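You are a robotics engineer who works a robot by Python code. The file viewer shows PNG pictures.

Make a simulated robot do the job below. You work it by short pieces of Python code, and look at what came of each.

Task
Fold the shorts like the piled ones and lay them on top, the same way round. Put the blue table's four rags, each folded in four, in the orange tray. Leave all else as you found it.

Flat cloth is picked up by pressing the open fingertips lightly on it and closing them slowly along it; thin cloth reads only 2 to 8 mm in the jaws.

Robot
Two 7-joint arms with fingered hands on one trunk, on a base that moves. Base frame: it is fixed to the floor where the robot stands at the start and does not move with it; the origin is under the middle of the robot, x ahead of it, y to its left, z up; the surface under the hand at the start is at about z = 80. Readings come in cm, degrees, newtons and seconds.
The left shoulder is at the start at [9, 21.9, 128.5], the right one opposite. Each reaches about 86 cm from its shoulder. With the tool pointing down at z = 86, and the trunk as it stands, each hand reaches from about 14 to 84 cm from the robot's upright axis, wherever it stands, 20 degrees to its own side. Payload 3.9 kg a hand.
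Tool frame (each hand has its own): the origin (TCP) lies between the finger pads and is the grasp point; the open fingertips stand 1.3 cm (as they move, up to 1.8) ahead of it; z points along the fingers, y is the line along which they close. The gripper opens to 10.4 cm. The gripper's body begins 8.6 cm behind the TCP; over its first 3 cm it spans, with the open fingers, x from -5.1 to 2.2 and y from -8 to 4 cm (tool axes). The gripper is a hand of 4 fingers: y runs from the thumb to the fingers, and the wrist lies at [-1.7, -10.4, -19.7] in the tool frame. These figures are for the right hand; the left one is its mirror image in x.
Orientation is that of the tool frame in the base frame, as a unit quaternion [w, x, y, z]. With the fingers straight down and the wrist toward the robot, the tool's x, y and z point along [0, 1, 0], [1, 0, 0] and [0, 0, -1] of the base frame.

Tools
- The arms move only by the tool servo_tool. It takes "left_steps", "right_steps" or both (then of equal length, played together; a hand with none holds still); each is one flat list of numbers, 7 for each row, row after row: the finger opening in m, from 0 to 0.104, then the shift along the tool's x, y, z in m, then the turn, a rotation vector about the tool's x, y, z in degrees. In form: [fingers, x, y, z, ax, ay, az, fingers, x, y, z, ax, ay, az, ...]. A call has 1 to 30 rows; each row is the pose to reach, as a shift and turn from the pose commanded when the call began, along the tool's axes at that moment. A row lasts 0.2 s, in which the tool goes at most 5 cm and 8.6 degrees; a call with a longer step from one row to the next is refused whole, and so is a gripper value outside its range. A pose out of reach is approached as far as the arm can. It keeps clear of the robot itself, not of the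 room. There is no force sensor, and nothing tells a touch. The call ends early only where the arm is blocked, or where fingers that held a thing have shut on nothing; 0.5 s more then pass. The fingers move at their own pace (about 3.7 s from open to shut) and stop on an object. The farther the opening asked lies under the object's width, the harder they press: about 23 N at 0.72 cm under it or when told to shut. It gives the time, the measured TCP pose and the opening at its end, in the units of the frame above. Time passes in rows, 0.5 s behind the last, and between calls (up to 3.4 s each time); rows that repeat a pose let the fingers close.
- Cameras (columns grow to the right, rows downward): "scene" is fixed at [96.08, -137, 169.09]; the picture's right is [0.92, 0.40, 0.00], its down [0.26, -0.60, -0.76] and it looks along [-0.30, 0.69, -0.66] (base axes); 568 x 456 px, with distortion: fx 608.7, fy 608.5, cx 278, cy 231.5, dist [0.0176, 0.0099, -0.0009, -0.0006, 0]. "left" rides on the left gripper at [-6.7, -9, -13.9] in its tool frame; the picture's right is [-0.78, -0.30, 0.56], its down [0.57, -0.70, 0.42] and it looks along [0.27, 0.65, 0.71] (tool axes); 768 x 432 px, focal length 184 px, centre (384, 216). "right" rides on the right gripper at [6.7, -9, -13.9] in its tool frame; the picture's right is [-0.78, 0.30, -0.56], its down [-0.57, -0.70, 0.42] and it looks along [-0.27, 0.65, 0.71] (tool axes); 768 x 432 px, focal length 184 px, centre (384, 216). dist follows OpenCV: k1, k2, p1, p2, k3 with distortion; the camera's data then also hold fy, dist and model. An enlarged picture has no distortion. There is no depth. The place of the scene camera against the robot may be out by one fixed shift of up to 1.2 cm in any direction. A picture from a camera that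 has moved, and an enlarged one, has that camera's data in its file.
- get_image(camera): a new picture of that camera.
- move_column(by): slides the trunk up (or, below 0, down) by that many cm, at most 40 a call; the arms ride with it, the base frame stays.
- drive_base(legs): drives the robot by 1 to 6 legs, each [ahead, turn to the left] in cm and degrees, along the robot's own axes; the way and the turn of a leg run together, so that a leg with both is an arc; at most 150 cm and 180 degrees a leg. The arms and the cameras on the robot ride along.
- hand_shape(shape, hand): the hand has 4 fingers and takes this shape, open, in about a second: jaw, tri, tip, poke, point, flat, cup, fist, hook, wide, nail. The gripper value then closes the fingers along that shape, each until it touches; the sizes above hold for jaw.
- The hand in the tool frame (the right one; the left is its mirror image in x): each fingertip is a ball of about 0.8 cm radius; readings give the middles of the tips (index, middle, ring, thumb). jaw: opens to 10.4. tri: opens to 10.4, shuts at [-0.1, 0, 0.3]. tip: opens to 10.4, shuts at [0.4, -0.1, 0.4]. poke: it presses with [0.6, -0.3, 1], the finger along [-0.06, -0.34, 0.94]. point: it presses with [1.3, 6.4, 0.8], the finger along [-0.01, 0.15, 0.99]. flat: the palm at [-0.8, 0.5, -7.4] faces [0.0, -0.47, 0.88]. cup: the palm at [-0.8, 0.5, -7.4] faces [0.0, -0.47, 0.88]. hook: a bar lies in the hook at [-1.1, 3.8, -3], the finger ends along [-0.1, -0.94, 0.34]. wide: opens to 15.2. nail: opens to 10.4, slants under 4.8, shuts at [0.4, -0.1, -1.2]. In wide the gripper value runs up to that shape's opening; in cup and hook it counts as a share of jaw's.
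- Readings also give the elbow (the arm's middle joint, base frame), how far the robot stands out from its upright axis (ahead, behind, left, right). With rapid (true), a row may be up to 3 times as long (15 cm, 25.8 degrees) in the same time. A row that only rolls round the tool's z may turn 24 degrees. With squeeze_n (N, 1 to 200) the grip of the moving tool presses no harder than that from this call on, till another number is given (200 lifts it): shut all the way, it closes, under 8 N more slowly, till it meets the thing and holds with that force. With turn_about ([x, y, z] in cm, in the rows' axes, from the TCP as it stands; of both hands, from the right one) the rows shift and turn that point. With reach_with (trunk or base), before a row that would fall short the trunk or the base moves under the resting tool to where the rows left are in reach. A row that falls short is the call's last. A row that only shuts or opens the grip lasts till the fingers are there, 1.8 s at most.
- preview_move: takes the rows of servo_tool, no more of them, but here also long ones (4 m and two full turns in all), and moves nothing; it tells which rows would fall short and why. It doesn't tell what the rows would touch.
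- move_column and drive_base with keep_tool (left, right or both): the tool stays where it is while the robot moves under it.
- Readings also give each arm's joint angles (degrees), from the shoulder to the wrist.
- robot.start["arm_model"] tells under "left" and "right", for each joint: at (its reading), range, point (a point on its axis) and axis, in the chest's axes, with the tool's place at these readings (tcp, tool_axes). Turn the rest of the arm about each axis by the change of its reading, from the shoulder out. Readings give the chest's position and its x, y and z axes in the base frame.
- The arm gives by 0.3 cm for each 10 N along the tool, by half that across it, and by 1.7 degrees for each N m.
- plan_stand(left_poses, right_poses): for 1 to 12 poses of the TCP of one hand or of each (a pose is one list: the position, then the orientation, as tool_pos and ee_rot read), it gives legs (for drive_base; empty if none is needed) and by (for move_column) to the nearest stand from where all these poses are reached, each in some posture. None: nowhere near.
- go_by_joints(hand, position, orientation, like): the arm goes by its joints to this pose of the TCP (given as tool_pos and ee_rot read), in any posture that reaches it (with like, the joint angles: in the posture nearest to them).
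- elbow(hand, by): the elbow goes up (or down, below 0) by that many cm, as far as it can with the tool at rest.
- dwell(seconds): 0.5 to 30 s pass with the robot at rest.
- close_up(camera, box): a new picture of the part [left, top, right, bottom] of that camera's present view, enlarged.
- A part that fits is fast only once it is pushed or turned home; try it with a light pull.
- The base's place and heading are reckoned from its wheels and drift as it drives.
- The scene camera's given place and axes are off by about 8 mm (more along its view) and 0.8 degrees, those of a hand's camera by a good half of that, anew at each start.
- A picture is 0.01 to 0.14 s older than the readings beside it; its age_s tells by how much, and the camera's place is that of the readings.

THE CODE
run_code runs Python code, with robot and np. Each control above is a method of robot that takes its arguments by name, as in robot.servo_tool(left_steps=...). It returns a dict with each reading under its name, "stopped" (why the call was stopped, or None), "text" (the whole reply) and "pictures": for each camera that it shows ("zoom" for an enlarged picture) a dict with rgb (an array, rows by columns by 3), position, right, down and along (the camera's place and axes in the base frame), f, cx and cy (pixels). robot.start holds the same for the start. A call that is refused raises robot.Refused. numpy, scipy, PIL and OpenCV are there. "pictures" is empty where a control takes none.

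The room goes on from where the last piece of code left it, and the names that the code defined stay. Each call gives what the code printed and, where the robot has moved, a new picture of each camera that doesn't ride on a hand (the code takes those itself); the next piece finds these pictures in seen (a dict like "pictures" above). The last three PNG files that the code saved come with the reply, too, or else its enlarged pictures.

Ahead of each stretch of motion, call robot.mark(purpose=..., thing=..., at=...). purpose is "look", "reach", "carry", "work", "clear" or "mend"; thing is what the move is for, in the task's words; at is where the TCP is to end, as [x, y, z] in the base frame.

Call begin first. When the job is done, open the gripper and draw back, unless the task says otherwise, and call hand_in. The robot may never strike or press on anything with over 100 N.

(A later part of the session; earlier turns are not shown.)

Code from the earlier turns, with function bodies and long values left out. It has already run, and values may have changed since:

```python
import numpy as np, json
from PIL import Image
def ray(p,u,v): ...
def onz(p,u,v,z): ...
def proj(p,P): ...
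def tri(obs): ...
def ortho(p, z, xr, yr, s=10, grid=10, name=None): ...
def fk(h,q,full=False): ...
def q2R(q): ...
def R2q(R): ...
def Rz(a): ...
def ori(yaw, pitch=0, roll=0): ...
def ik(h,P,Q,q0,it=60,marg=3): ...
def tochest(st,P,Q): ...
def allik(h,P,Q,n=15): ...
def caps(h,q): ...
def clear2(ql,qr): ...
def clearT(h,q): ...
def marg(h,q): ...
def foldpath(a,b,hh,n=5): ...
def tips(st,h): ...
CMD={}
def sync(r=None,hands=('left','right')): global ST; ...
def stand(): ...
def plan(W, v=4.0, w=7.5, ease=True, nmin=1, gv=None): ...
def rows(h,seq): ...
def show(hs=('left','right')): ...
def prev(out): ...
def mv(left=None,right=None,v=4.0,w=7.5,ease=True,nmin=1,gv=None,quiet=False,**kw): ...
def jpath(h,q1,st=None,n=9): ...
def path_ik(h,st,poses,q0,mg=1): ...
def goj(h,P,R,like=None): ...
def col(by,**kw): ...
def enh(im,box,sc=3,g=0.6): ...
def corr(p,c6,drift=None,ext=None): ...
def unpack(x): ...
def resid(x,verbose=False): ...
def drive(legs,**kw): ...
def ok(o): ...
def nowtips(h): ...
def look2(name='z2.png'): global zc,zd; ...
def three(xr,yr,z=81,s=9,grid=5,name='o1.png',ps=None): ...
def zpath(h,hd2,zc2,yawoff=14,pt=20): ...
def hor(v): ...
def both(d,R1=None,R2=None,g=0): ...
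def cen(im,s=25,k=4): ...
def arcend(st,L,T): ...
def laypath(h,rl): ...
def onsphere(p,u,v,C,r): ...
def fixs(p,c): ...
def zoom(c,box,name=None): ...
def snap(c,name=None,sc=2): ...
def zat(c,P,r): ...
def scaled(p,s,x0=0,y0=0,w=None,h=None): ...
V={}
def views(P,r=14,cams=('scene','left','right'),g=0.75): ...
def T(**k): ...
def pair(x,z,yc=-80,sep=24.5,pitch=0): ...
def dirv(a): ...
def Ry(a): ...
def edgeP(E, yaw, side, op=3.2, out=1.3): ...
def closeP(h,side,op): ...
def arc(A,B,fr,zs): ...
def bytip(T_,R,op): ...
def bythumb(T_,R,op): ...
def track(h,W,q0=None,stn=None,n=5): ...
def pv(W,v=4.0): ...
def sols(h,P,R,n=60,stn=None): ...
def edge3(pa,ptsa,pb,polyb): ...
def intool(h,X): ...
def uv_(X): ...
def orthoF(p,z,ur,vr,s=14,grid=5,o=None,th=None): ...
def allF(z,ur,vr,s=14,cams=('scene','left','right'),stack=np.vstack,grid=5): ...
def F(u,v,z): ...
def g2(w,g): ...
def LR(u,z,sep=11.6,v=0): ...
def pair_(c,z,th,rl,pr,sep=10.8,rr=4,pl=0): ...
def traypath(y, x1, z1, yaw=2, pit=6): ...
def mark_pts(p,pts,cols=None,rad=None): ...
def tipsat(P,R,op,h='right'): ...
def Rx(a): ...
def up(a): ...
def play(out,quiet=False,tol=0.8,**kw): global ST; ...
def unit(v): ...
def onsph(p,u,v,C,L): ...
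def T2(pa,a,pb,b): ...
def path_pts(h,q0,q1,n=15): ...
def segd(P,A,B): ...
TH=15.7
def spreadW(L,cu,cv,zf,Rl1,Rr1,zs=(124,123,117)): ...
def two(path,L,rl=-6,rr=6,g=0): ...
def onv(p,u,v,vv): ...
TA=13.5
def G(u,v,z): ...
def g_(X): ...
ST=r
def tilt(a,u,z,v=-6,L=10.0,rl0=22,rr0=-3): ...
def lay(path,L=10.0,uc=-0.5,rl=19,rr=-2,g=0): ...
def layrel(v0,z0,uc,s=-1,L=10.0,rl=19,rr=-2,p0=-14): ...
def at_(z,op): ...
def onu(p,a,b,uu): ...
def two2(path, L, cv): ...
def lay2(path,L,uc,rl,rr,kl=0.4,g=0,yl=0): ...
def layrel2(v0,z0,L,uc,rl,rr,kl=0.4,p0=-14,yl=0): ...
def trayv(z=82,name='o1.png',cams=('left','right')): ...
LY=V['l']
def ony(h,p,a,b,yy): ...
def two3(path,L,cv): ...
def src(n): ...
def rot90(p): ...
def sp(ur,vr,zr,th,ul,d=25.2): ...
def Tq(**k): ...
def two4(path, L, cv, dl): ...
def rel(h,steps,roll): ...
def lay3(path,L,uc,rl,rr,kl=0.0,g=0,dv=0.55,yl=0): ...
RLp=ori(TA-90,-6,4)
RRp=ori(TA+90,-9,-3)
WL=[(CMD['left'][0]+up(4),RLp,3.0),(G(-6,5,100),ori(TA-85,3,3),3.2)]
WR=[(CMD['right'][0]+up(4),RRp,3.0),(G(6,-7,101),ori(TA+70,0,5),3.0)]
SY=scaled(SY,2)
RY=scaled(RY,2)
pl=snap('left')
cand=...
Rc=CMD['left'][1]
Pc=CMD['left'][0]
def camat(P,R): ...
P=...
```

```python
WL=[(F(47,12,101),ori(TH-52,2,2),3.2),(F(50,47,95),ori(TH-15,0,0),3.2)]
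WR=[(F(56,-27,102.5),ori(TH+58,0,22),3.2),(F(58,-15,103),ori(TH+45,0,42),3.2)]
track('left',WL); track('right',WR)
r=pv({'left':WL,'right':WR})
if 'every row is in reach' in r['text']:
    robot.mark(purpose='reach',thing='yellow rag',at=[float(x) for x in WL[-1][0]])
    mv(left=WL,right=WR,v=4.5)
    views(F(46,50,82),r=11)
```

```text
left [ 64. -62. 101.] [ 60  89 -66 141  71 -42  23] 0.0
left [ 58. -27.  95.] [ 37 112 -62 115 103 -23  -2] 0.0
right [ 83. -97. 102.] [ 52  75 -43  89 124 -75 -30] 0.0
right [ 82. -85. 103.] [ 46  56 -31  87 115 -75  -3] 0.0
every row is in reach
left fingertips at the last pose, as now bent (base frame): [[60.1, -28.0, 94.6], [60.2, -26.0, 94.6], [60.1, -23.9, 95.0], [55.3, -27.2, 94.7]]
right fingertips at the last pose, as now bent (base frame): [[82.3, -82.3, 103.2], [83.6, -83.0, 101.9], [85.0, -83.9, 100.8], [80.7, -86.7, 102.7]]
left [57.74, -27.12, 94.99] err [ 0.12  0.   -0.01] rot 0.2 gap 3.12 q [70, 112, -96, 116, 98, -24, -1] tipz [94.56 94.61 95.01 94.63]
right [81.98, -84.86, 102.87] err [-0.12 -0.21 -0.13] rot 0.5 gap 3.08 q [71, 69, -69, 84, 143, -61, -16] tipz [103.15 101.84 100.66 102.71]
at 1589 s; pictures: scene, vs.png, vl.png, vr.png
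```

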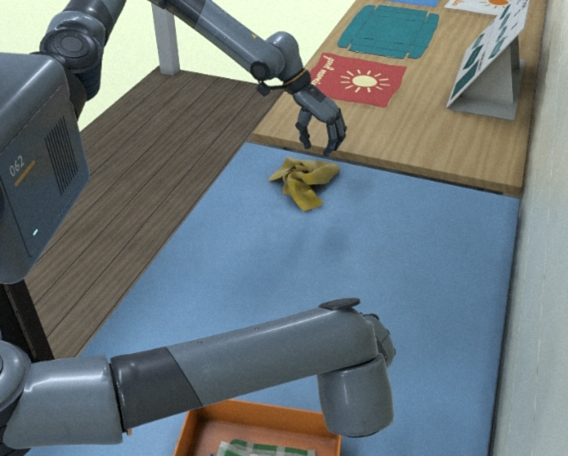

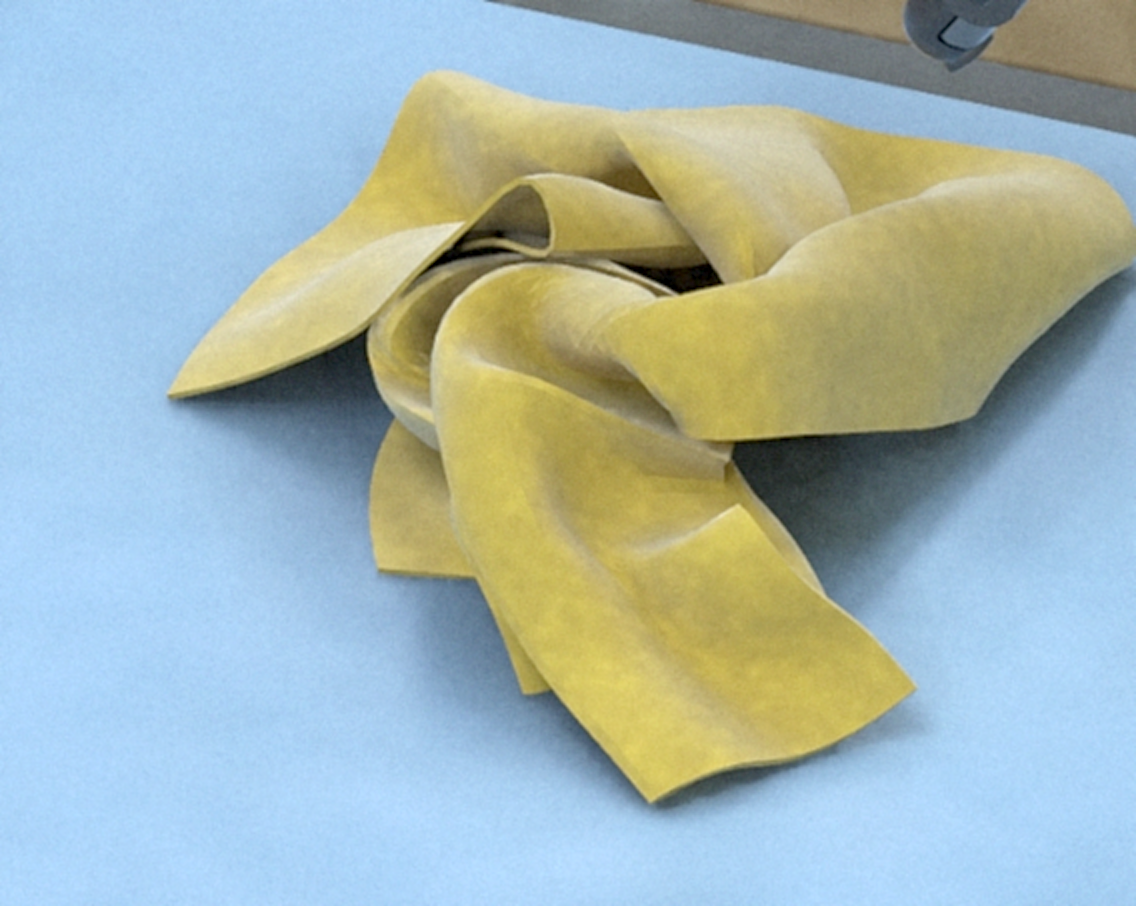

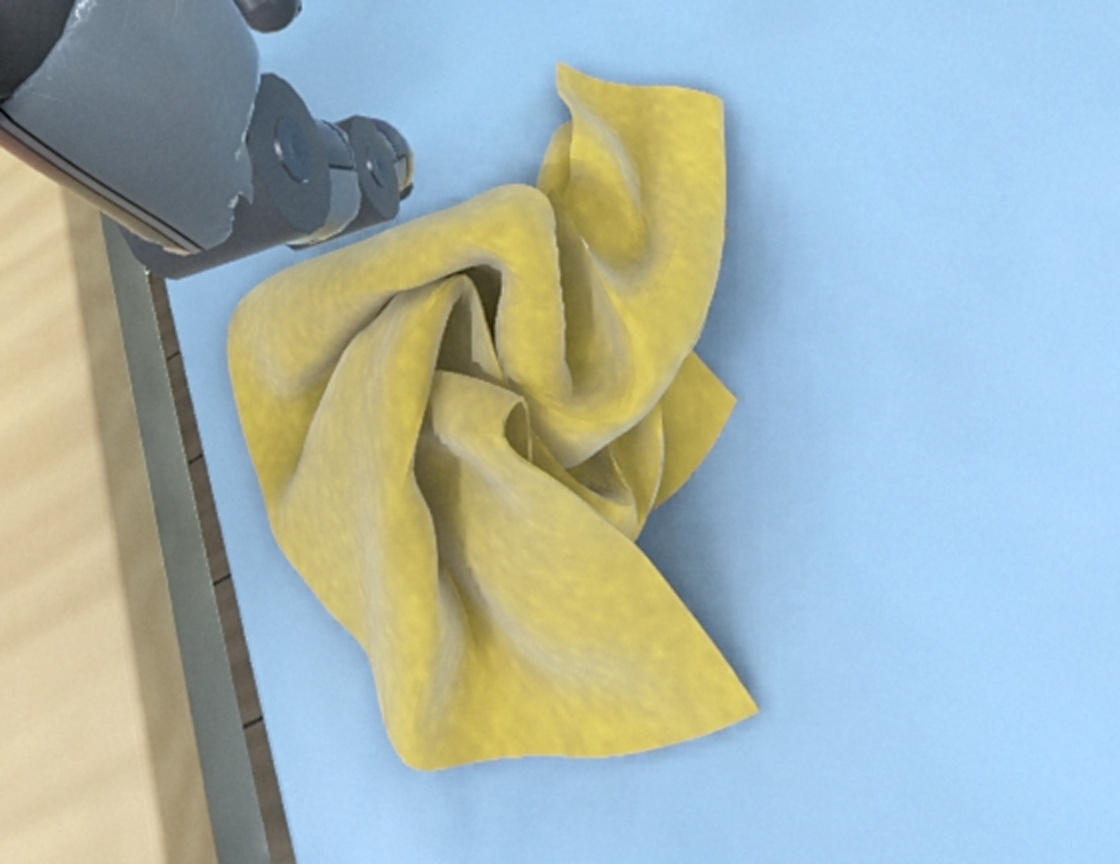

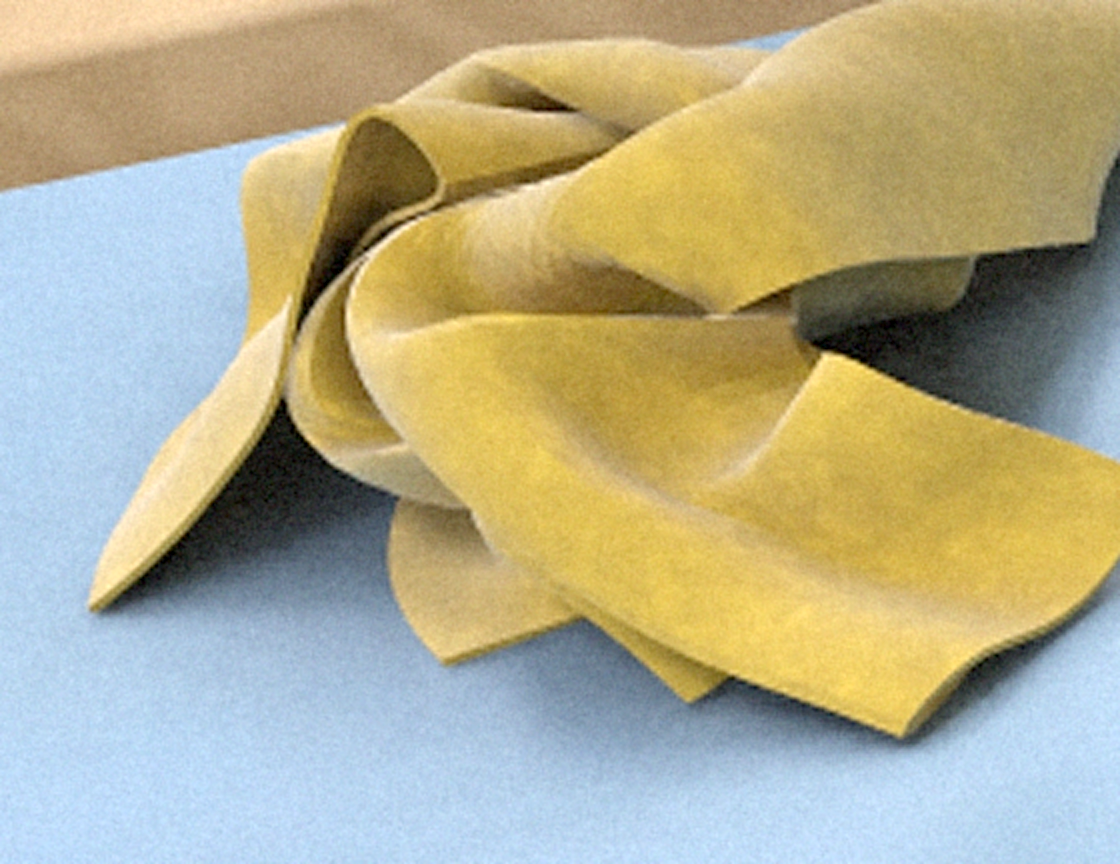

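```python
views(F(40.5,52.5,81.5),r=5.5)
```

```text
at 1589 s; pictures: vs.png, vl.png, vr.png
```

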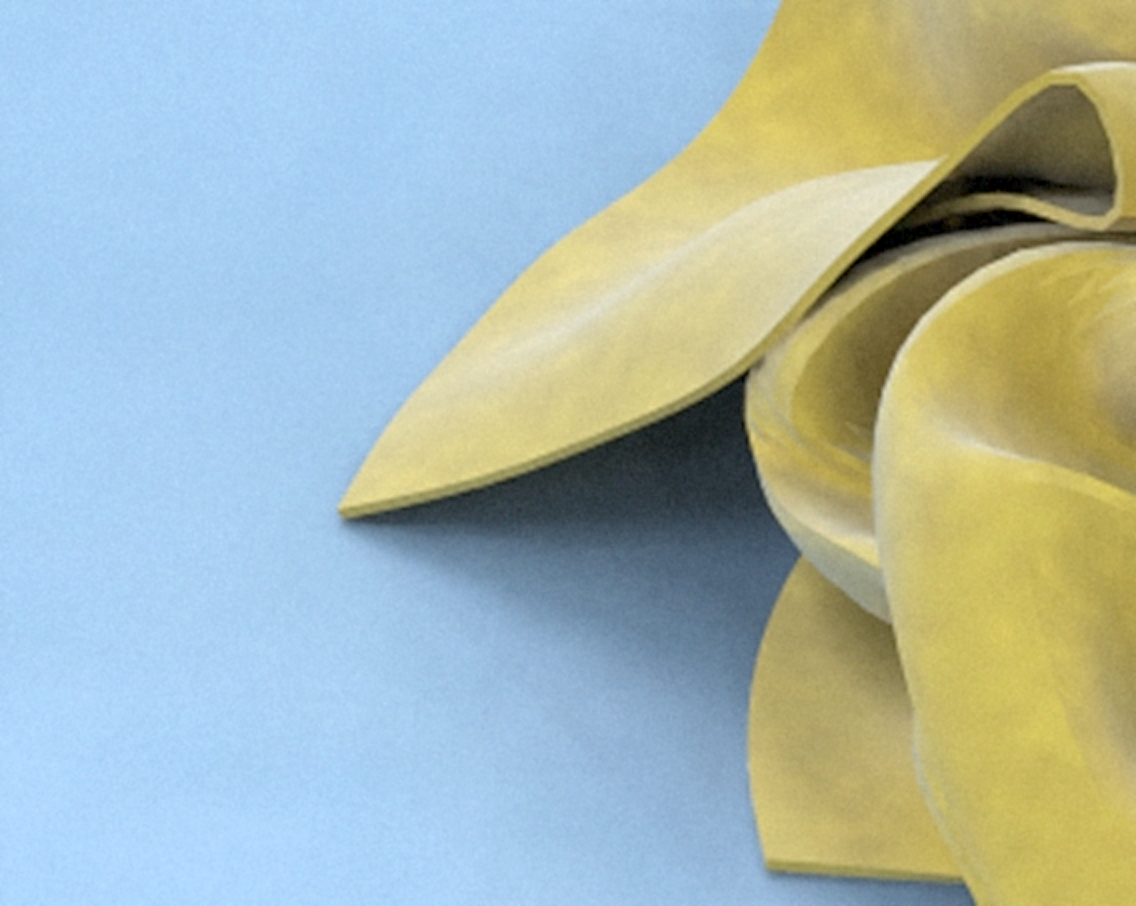

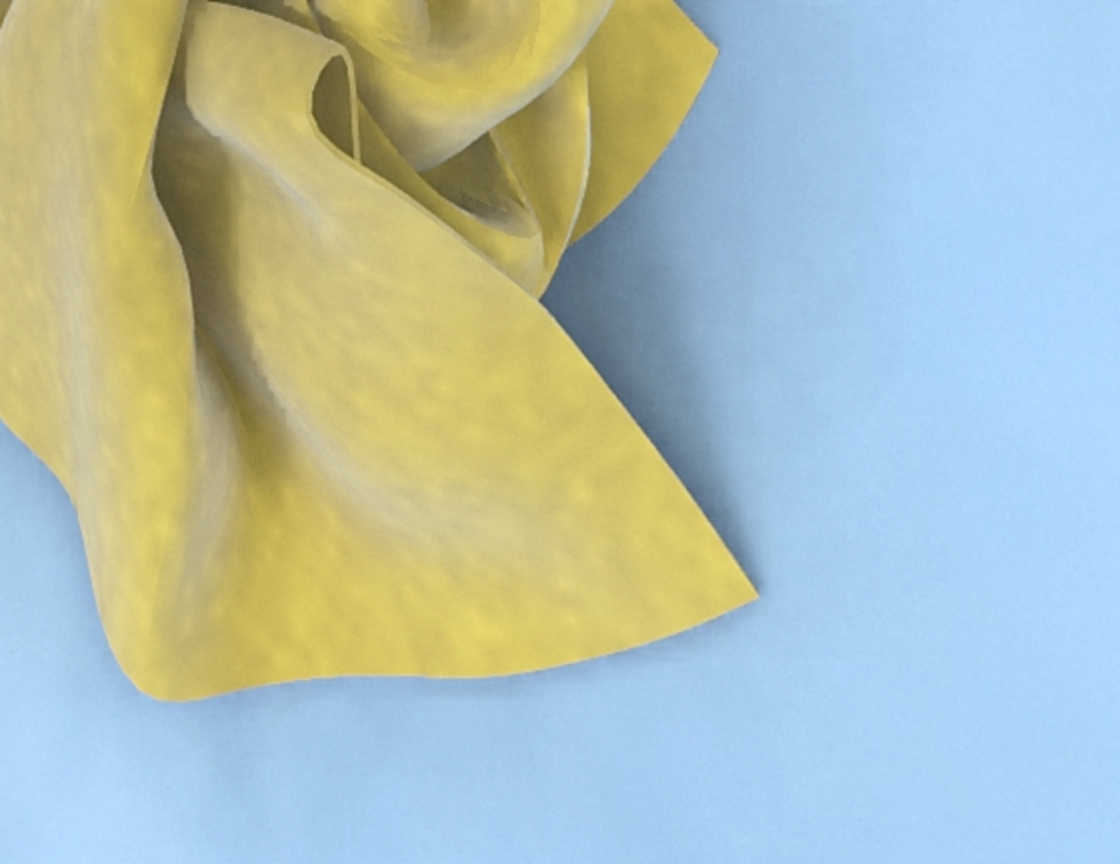

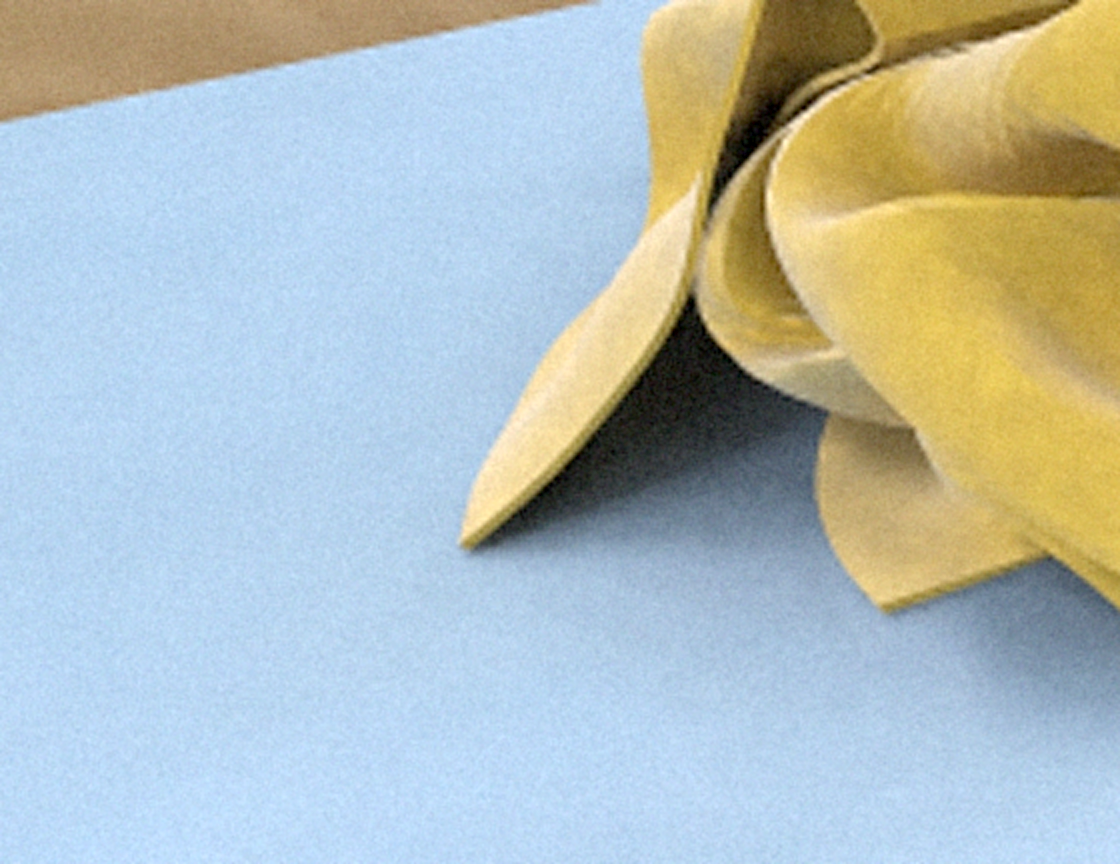

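```python
A=T(s=(339,514),l=(760,597)); print('A',uv_(A), uv_(T(r=(463,545),l=(760,597))))
e1l=[(760,597),(700,510),(640,425),(580,345),(540,298),(450,230),(360,165),(315,120)]
for X,er in edge3(V['s'],[(440,492),(540,458),(640,420),(740,367),(830,275),(940,165)],V['l'],e1l): print('e1',uv_(X),round(er,2))
e2l=[(760,597),(690,627),(600,657),(500,676),(400,676),(300,680),(180,701)]
for X,er in edge3(V['s'],[(390,425),(460,345),(550,250),(680,155),(760,50)],V['l'],e2l): print('e2',uv_(X),round(er,2))
print('D',uv_(T(s=(767,868),l=(718,50))))
for X,er in edge3(V['s'],[(747,400),(765,490),(810,560),(880,615)],V['l'],[(540,300),(565,250),(588,180),(588,60)]): print('lump',uv_(X),round(er,2))
for X,er in edge3(V['s'],[(750,720),(770,620),(800,560)],V['l'],[(718,50),(680,130),(630,195),(570,245)]): print('De',uv_(X),round(er,2))
print([uv_(onz(V['l'],*p,80.3)).tolist() for p in [(760,597),(718,50),(570,245)]])
```

```text
[ 44.8 -25.7  81. ] [0.28 0.28]
[ 45.1 -25.5  80.8] [0.63 0.63]
A [38.  51.8 81. ] [38.4 52.  80.8]
e1 [39.3 51.6 81.5] 0.0
e1 [40.3 51.5 82.1] 0.01
e1 [41.2 51.3 82.7] 0.0
e1 [42.1 51.4 83.3] 0.01
e1 [42.9 51.5 84.4] 0.0
e1 [43.9 51.5 85.6] 0.0
e2 [38.4 54.8 80. ] 0.01
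e2 [38.8 56.  80.1] 0.0
e2 [39.5 57.2 80.4] 0.0
e2 [40.5 59.4 80.1] 0.0
e2 [41.  60.7 80.4] 0.01
[ 50.4 -28.7  80.7] [0.25 0.25]
D [42.6 47.4 80.7]
lump [42.5 48.4 85.1] 0.0
lump [42.7 48.7 84. ] 0.0
lump [43.1 48.5 83.4] 0.02
lump [43.4 48.7 82.6] 0.27
De [42.1 51.6 79.2] 0.08
De [42.1 51.2 80.6] 0.25
De [42.3 51.1 81.4] 0.43
[[37.7, 52.0, 80.3], [42.4, 47.4, 80.3], [41.9, 51.3, 80.3]]
at 1589 s; pictures: none, as the robot has not moved
```

```python
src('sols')
for y,p in [(75,40),(60,40),(75,30),(50,35)]:
    Ry=ori(TH+y,p,0); w=bythumb(F(40.8,53.2,81.15),Ry,3.0)
    print('yaw',y,'pitch',p,uv_(w[0]))
    W=[(F(43,46,92),ori(TH+y/2-7,p/2,0),3),bythumb(F(40.8,53.2,84)-5*dirv(TH+y),Ry,3.0),w,(F(42,50,95),ori(TH+y-10,p*0.6,8),0),(F(46,35,112),ori(TH+10,8,28),0),(F(51,18,124),ori(TH-42,0,45),0)]
    track('left',W,n=8)
```

```text
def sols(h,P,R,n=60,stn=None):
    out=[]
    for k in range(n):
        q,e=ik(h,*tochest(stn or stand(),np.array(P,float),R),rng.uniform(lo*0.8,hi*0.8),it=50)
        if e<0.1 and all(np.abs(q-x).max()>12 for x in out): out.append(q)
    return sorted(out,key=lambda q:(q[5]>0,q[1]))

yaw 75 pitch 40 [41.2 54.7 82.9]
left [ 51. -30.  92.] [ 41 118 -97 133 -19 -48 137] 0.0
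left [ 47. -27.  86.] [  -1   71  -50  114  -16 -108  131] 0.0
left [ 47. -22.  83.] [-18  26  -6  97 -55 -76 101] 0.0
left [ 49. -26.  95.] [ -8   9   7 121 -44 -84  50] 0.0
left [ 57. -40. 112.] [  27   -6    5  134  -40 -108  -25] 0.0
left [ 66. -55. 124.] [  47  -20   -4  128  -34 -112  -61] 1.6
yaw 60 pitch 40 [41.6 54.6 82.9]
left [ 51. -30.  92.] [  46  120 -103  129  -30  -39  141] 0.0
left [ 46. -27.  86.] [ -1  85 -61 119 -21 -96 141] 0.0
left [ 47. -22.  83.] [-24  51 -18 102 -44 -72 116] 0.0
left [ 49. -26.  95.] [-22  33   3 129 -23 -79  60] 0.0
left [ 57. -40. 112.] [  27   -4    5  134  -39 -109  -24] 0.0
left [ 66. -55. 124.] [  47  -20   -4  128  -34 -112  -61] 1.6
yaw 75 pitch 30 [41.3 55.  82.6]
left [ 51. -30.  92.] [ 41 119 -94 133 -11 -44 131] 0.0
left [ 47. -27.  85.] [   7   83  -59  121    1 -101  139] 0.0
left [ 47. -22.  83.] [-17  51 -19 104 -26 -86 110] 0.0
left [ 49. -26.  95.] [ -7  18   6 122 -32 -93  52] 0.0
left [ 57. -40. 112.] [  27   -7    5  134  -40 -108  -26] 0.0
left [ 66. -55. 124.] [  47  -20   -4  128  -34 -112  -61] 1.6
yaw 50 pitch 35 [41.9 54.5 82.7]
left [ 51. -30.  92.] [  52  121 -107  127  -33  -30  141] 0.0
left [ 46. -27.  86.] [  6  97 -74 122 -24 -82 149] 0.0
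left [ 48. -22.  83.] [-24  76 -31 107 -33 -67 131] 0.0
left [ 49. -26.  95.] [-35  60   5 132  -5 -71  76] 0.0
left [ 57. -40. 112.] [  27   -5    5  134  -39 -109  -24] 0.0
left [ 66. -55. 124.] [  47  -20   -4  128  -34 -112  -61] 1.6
at 1589 s; pictures: none, as the robot has not moved
```

```python
for y,p,ro in [(85,42,0),(85,42,-15),(85,42,15),(75,42,0)]:
    Ry=ori(TH+y,p,ro)
    for Tt in (F(40.6,49.3,81.3),F(40.9,53.2,81.15)):
        w=bythumb(Tt,Ry,4.2); S=sols('left',w[0],Ry,n=40)
        print(y,p,ro,uv_(w[0]),[s.round().astype(int).tolist() for s in S if s[5]<0][::2])
Ry=ori(TH+82,42,0)
W=[(F(45,48,93),ori(TH+35,20,0),3.8),bythumb(F(40.2,48,85),Ry,4.2),bythumb(F(40.6,49.3,81.4),Ry,4.2),bythumb(F(40.9,53.2,81.2),Ry,4.2)]
r=pv({'left':W})
```

```text
85 42 0 [40.8 51.2 83.5] [[-11, -2, 10, 93, -81, -71, 94], [-12, 24, -12, 95, -57, -92, 103], [51, 75, -110, 110, 22, -112, 162]]
85 42 0 [41.1 55.1 83.3] [[-8, -1, 16, 90, -80, -66, 94], [-12, 31, -12, 92, -51, -90, 105], [25, 76, -79, 104, 6, -109, 148]]
85 42 -15 [40.7 51.3 83.5] [[-19, -7, 14, 98, -87, -51, 107], [-17, 47, -26, 102, -44, -92, 127], [26, 79, -88, 111, -4, -108, 162]]
85 42 -15 [41.  55.2 83.3] [[81, -20, 144, 117, 70, -32, -117], [-19, 9, 8, 95, -74, -59, 109], [16, 80, -75, 107, -8, -101, 158]]
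85 42 15 [40.8 51.2 83.5] [[0, -7, 18, 83, -88, -79, 85]]
85 42 15 [41.1 55.1 83.3] [[8, -14, 37, 81, -100, -65, 86], [-2, 22, -6, 82, -56, -97, 92]]
75 42 0 [41.1 51.2 83.5] [[-15, -8, 15, 97, -86, -54, 92], [-18, 22, -8, 99, -62, -78, 101], [-4, 63, -46, 105, -24, -104, 128], [41, 79, -103, 112, 6, -108, 156]]
75 42 0 [41.4 55.1 83.3] [[83, -20, 144, 117, 72, -28, -132], [-17, 11, 6, 95, -69, -64, 96], [-15, 48, -22, 98, -40, -89, 114], [43, 82, -105, 109, 6, -102, 156]]
every row is in reach
left fingertips at the last pose, as now bent (base frame): [[47.7, -19.6, 84.6], [45.7, -19.8, 84.7], [43.6, -20.3, 85.0], [47.3, -23.3, 81.5]]
at 1589 s; pictures: scene
```

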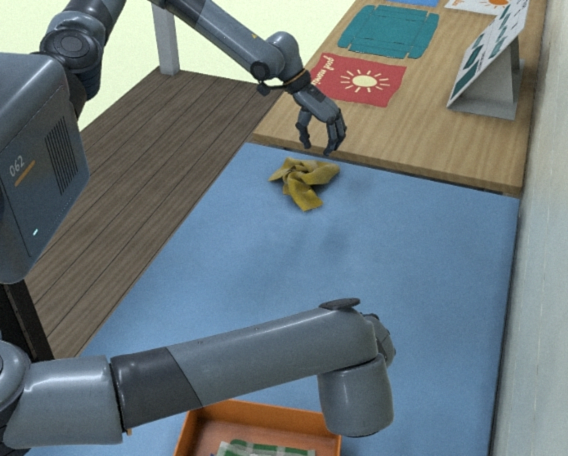

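```python
W=[(F(45,48,93),ori(TH+35,20,0),3.8),bythumb(F(40.2,48,85),Ry,4.2),bythumb(F(40.5,49.2,81.6),Ry,4.2)]
robot.mark(purpose='reach',thing='yellow rag',at=[float(x) for x in W[-1][0]])
mv(left=W,v=[3,3,1.5],w=6.5)
print([uv_(t).tolist() for t in tips(ST,'left')], {k:ST[k] for k in ST if 'elbow' in k})
views(F(40.5,52,82),r=5.5)
```

```text
left [47.76, -25.57, 83.78] err [0.15 0.07 0.02] rot 0.4 gap 4.08 q [56, 75, -117, 112, 22, -110, 164] tipz [85.36 85.32 85.64 81.49]
[[42.2, 53.5, 85.4], [40.2, 53.6, 85.3], [38.0, 53.8, 85.6], [40.6, 49.1, 81.5]] {'left_elbow': [31.1, -34.19, 118.8], 'right_elbow': [61.2, -120.19, 123.7]}
at 1594 s; pictures: scene, vs.png, vl.png, vr.png
```

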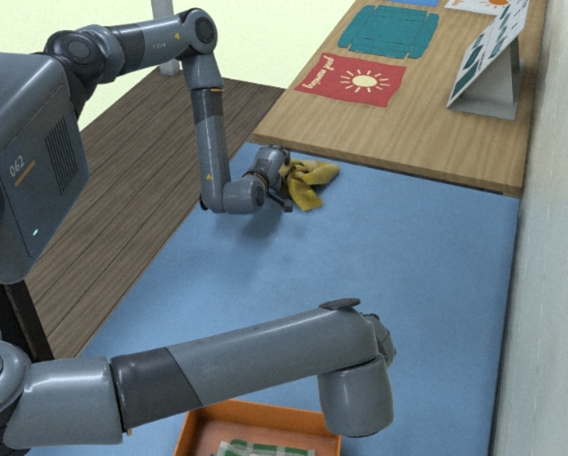

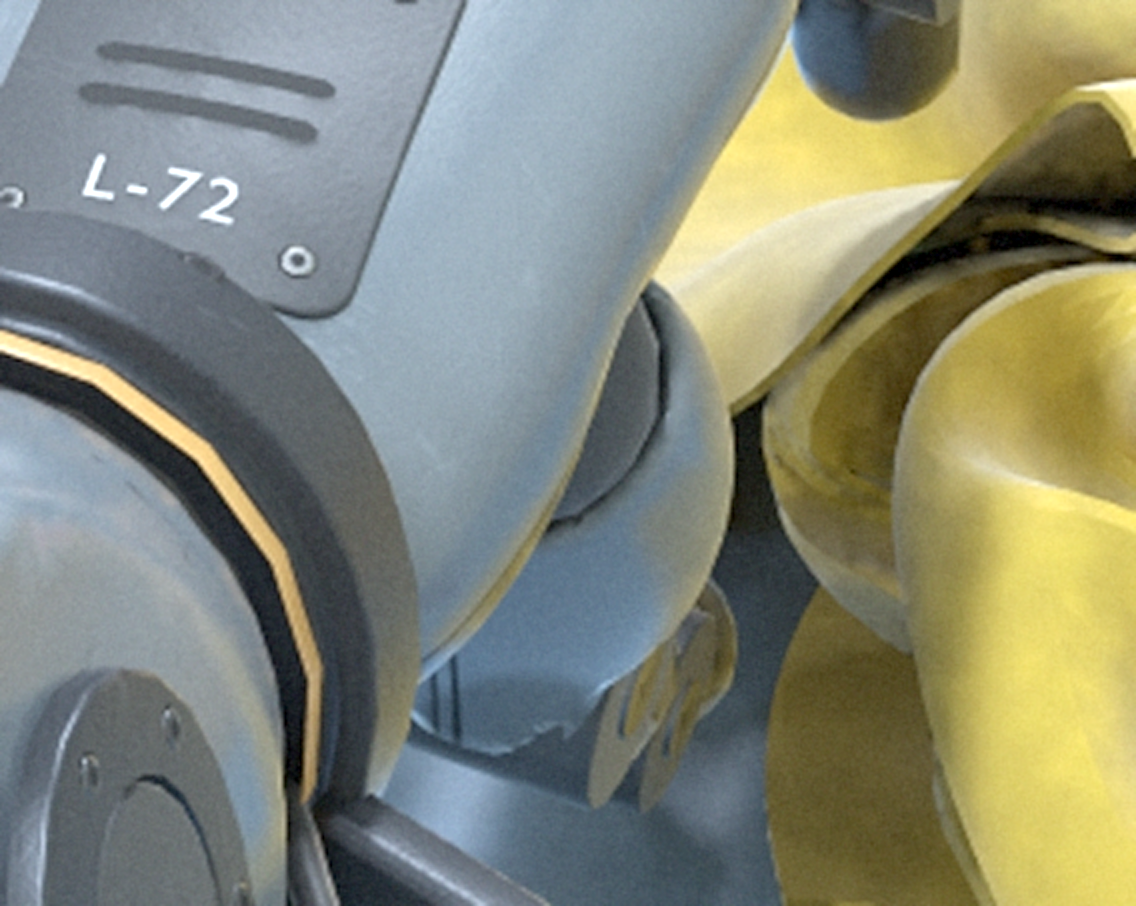

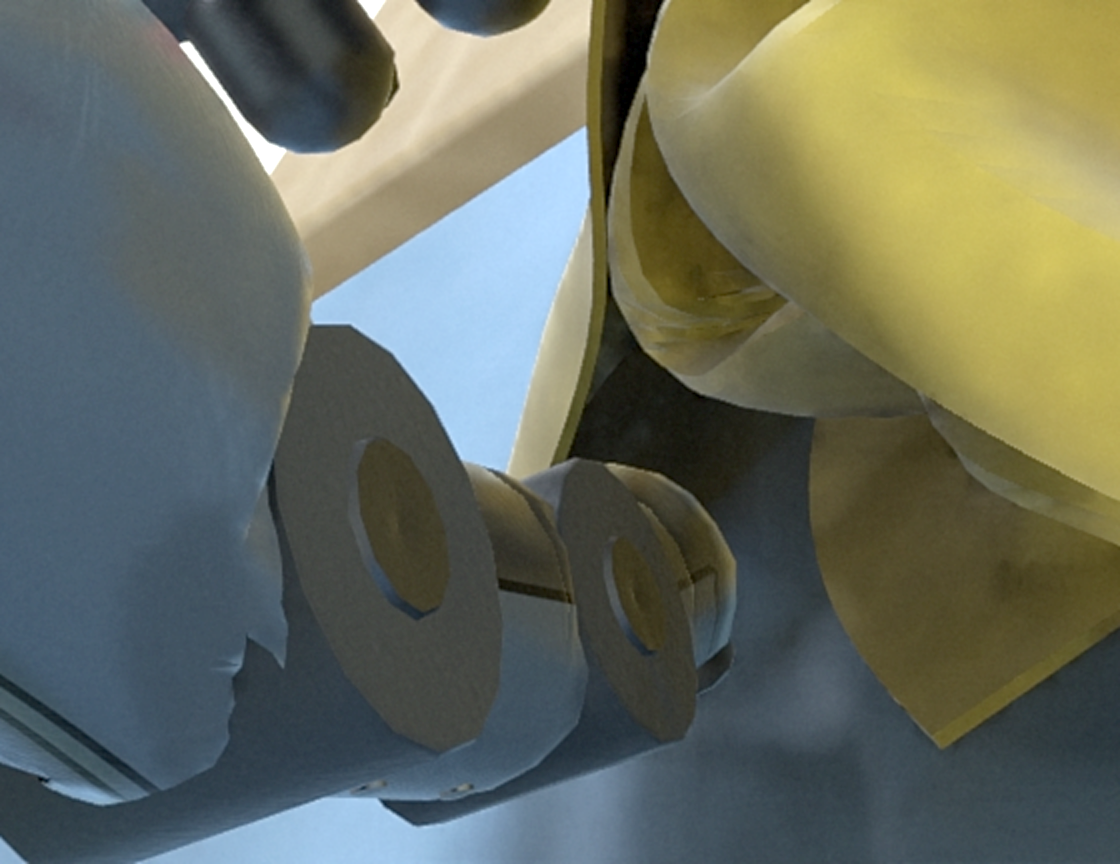

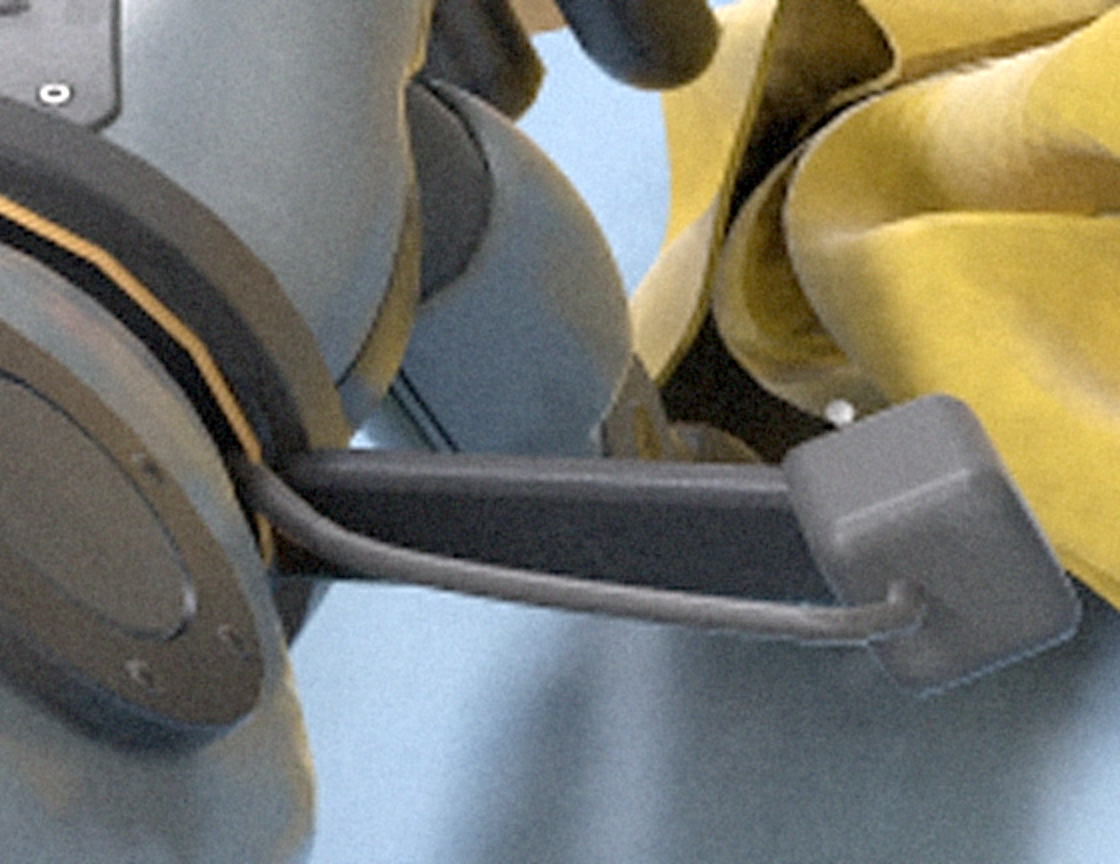

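```python
print(uv_(T(s=(645,810),l=(685,740))),uv_(T(s=(597,807),l=(440,750))),uv_(T(s=(705,712),l=(728,668))))
th=tips(ST,'left')[3]
pts=[th,F(40.9,51.4,81.25),F(40.9,53.2,81.25)]+[F(*p) for p in [(38,51.8,81),(39.3,51.6,81.5),(40.3,51.5,82.1),(41.2,51.3,82.7),(42.1,51.4,83.3),(42.9,51.5,84.4),(42.6,47.4,80.7)]]
Image.fromarray(mark_pts(V['l'],pts,cols=[(255,0,0),(0,255,0),(0,255,255)]+[(255,0,255)]*7,rad=[.8]*3+[.05]*7)).save('vl.png')
```

```text
[ 49.5 -29.9  81.9] [0.38 0.38]
[ 50.4 -32.8  84.2] [0.37 0.37]
[ 48.8 -27.3  80.9] [0.6 0.6]
[41.5 46.6 81.9] [41.5 43.4 84.2] [41.4 49.2 80.9]
at 1594 s; pictures: vl.png
```

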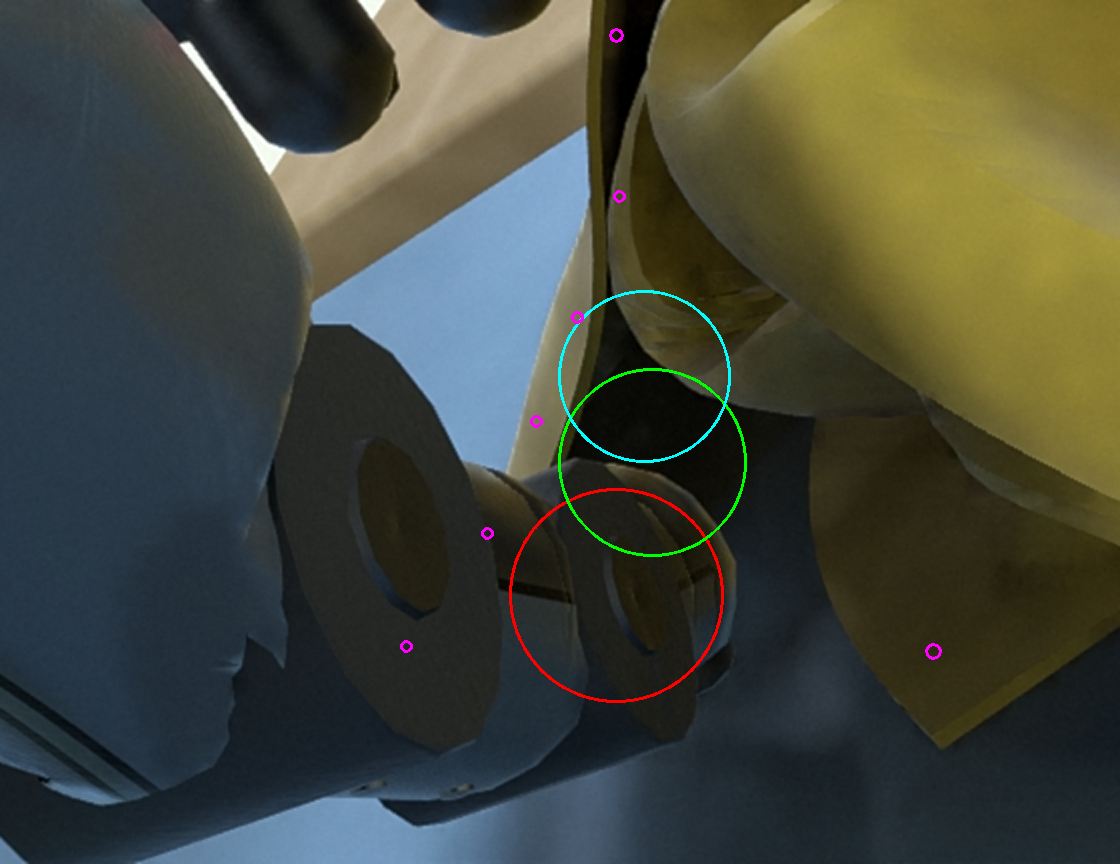

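```python
W=[bythumb(F(40.7,50.1,81.15),Ry,4.2),bythumb(F(40.8,51.6,81.12),Ry,4.2),bythumb(F(40.6,53.3,81.2),Ry,4.2)]
r=pv({'left':W})
if 'every row is in reach' in r['text']:
    robot.mark(purpose='reach',thing='yellow rag',at=[float(x) for x in W[-1][0]])
    mv(left=W,v=0.7)
    print([uv_(t).tolist() for t in tips(ST,'left')])
    views(F(40.5,53,82),r=5,cams=('left','right'))
```

```text
every row is in reach
left fingertips at the last pose, as now bent (base frame): [[47.3, -19.2, 85.0], [45.3, -19.5, 85.0], [43.3, -19.9, 85.3], [47.0, -23.6, 81.2]]
left [46.75, -21.6, 83.43] err [0.15 0.07 0.07] rot 0.3 gap 4.08 q [55, 78, -117, 108, 19, -104, 162] tipz [85.02 84.97 85.29 81.14]
[[42.3, 57.5, 85.0], [40.3, 57.7, 85.0], [38.1, 57.9, 85.3], [40.7, 53.2, 81.1]]
at 1596 s; pictures: scene, vl.png, vr.png
```

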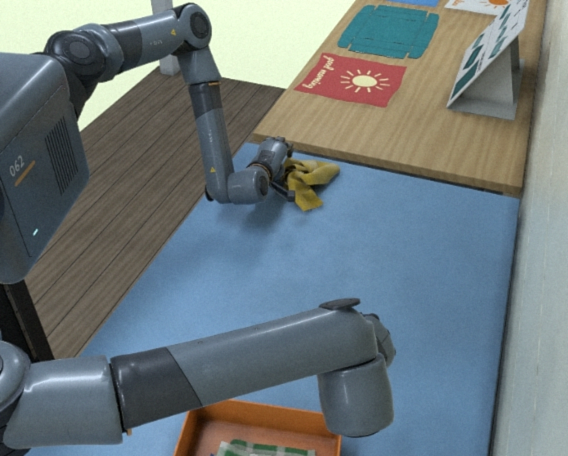

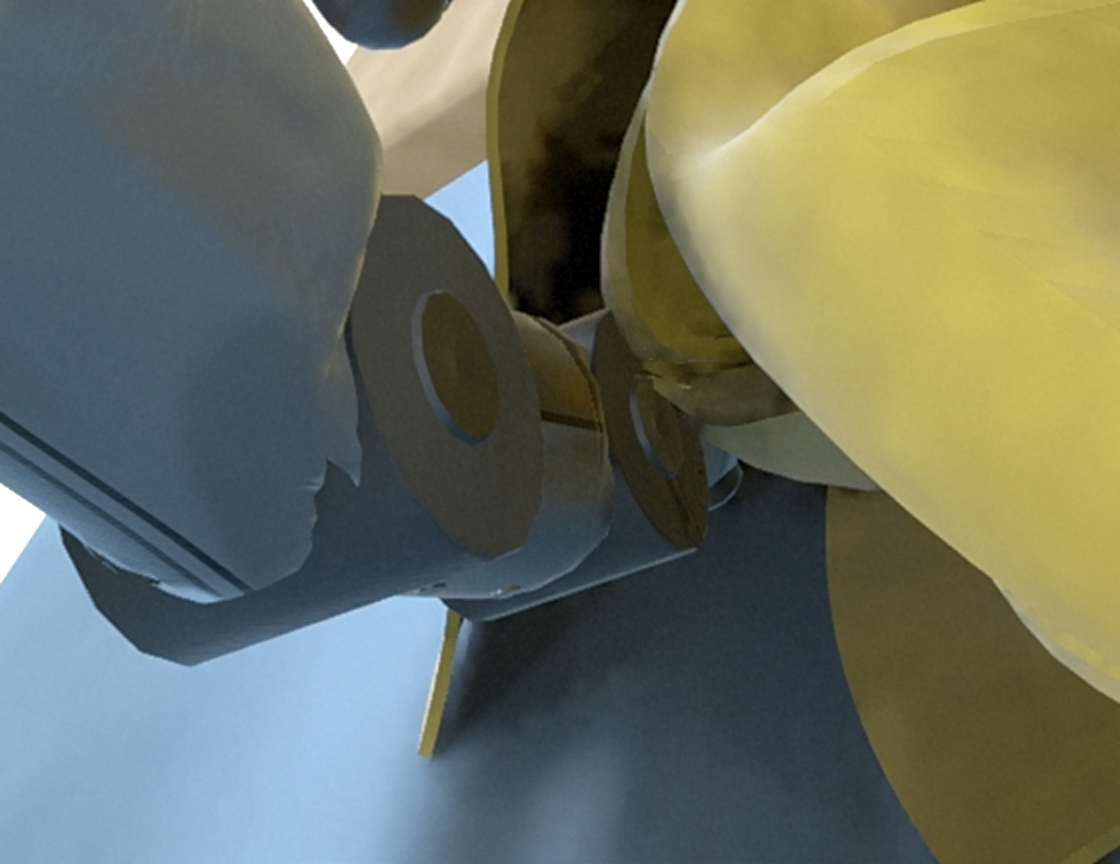

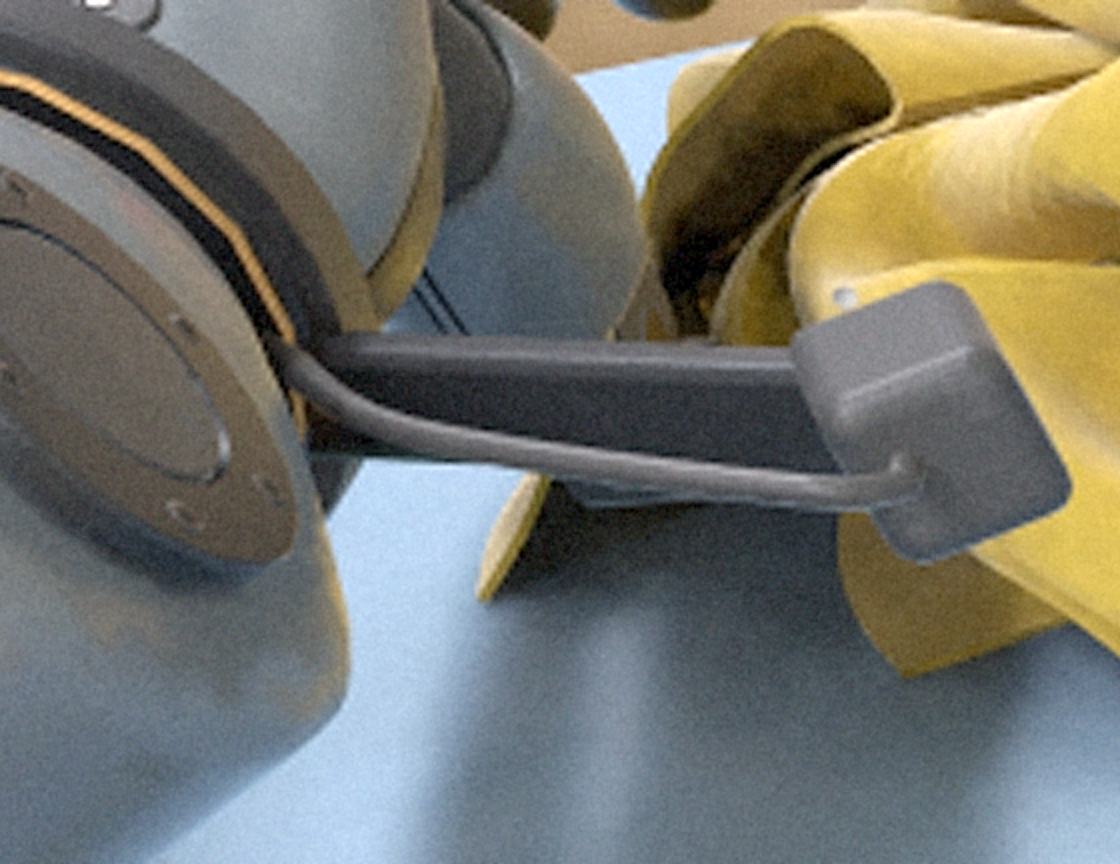

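```python
W=[bythumb(F(39.3,53.5,81.9),Ry,3.6)]
robot.mark(purpose='reach',thing='yellow rag',at=[float(x) for x in W[-1][0]])
mv(left=W,v=0.5)
print([uv_(t).tolist() for t in tips(ST,'left')])
views(F(39.5,53,82.3),r=5)
```

```text
left [45.53, -22.03, 83.87] err [0.21 0.02 0.01] rot 0.2 gap 3.6 q [54, 80, -117, 111, 18, -105, 163] tipz [85.31 85.39 85.53 81.88]
[[41.0, 57.2, 85.3], [39.0, 57.5, 85.4], [36.9, 57.6, 85.5], [39.5, 53.5, 81.9]]
at 1598 s; pictures: scene, vs.png, vl.png, vr.png
```

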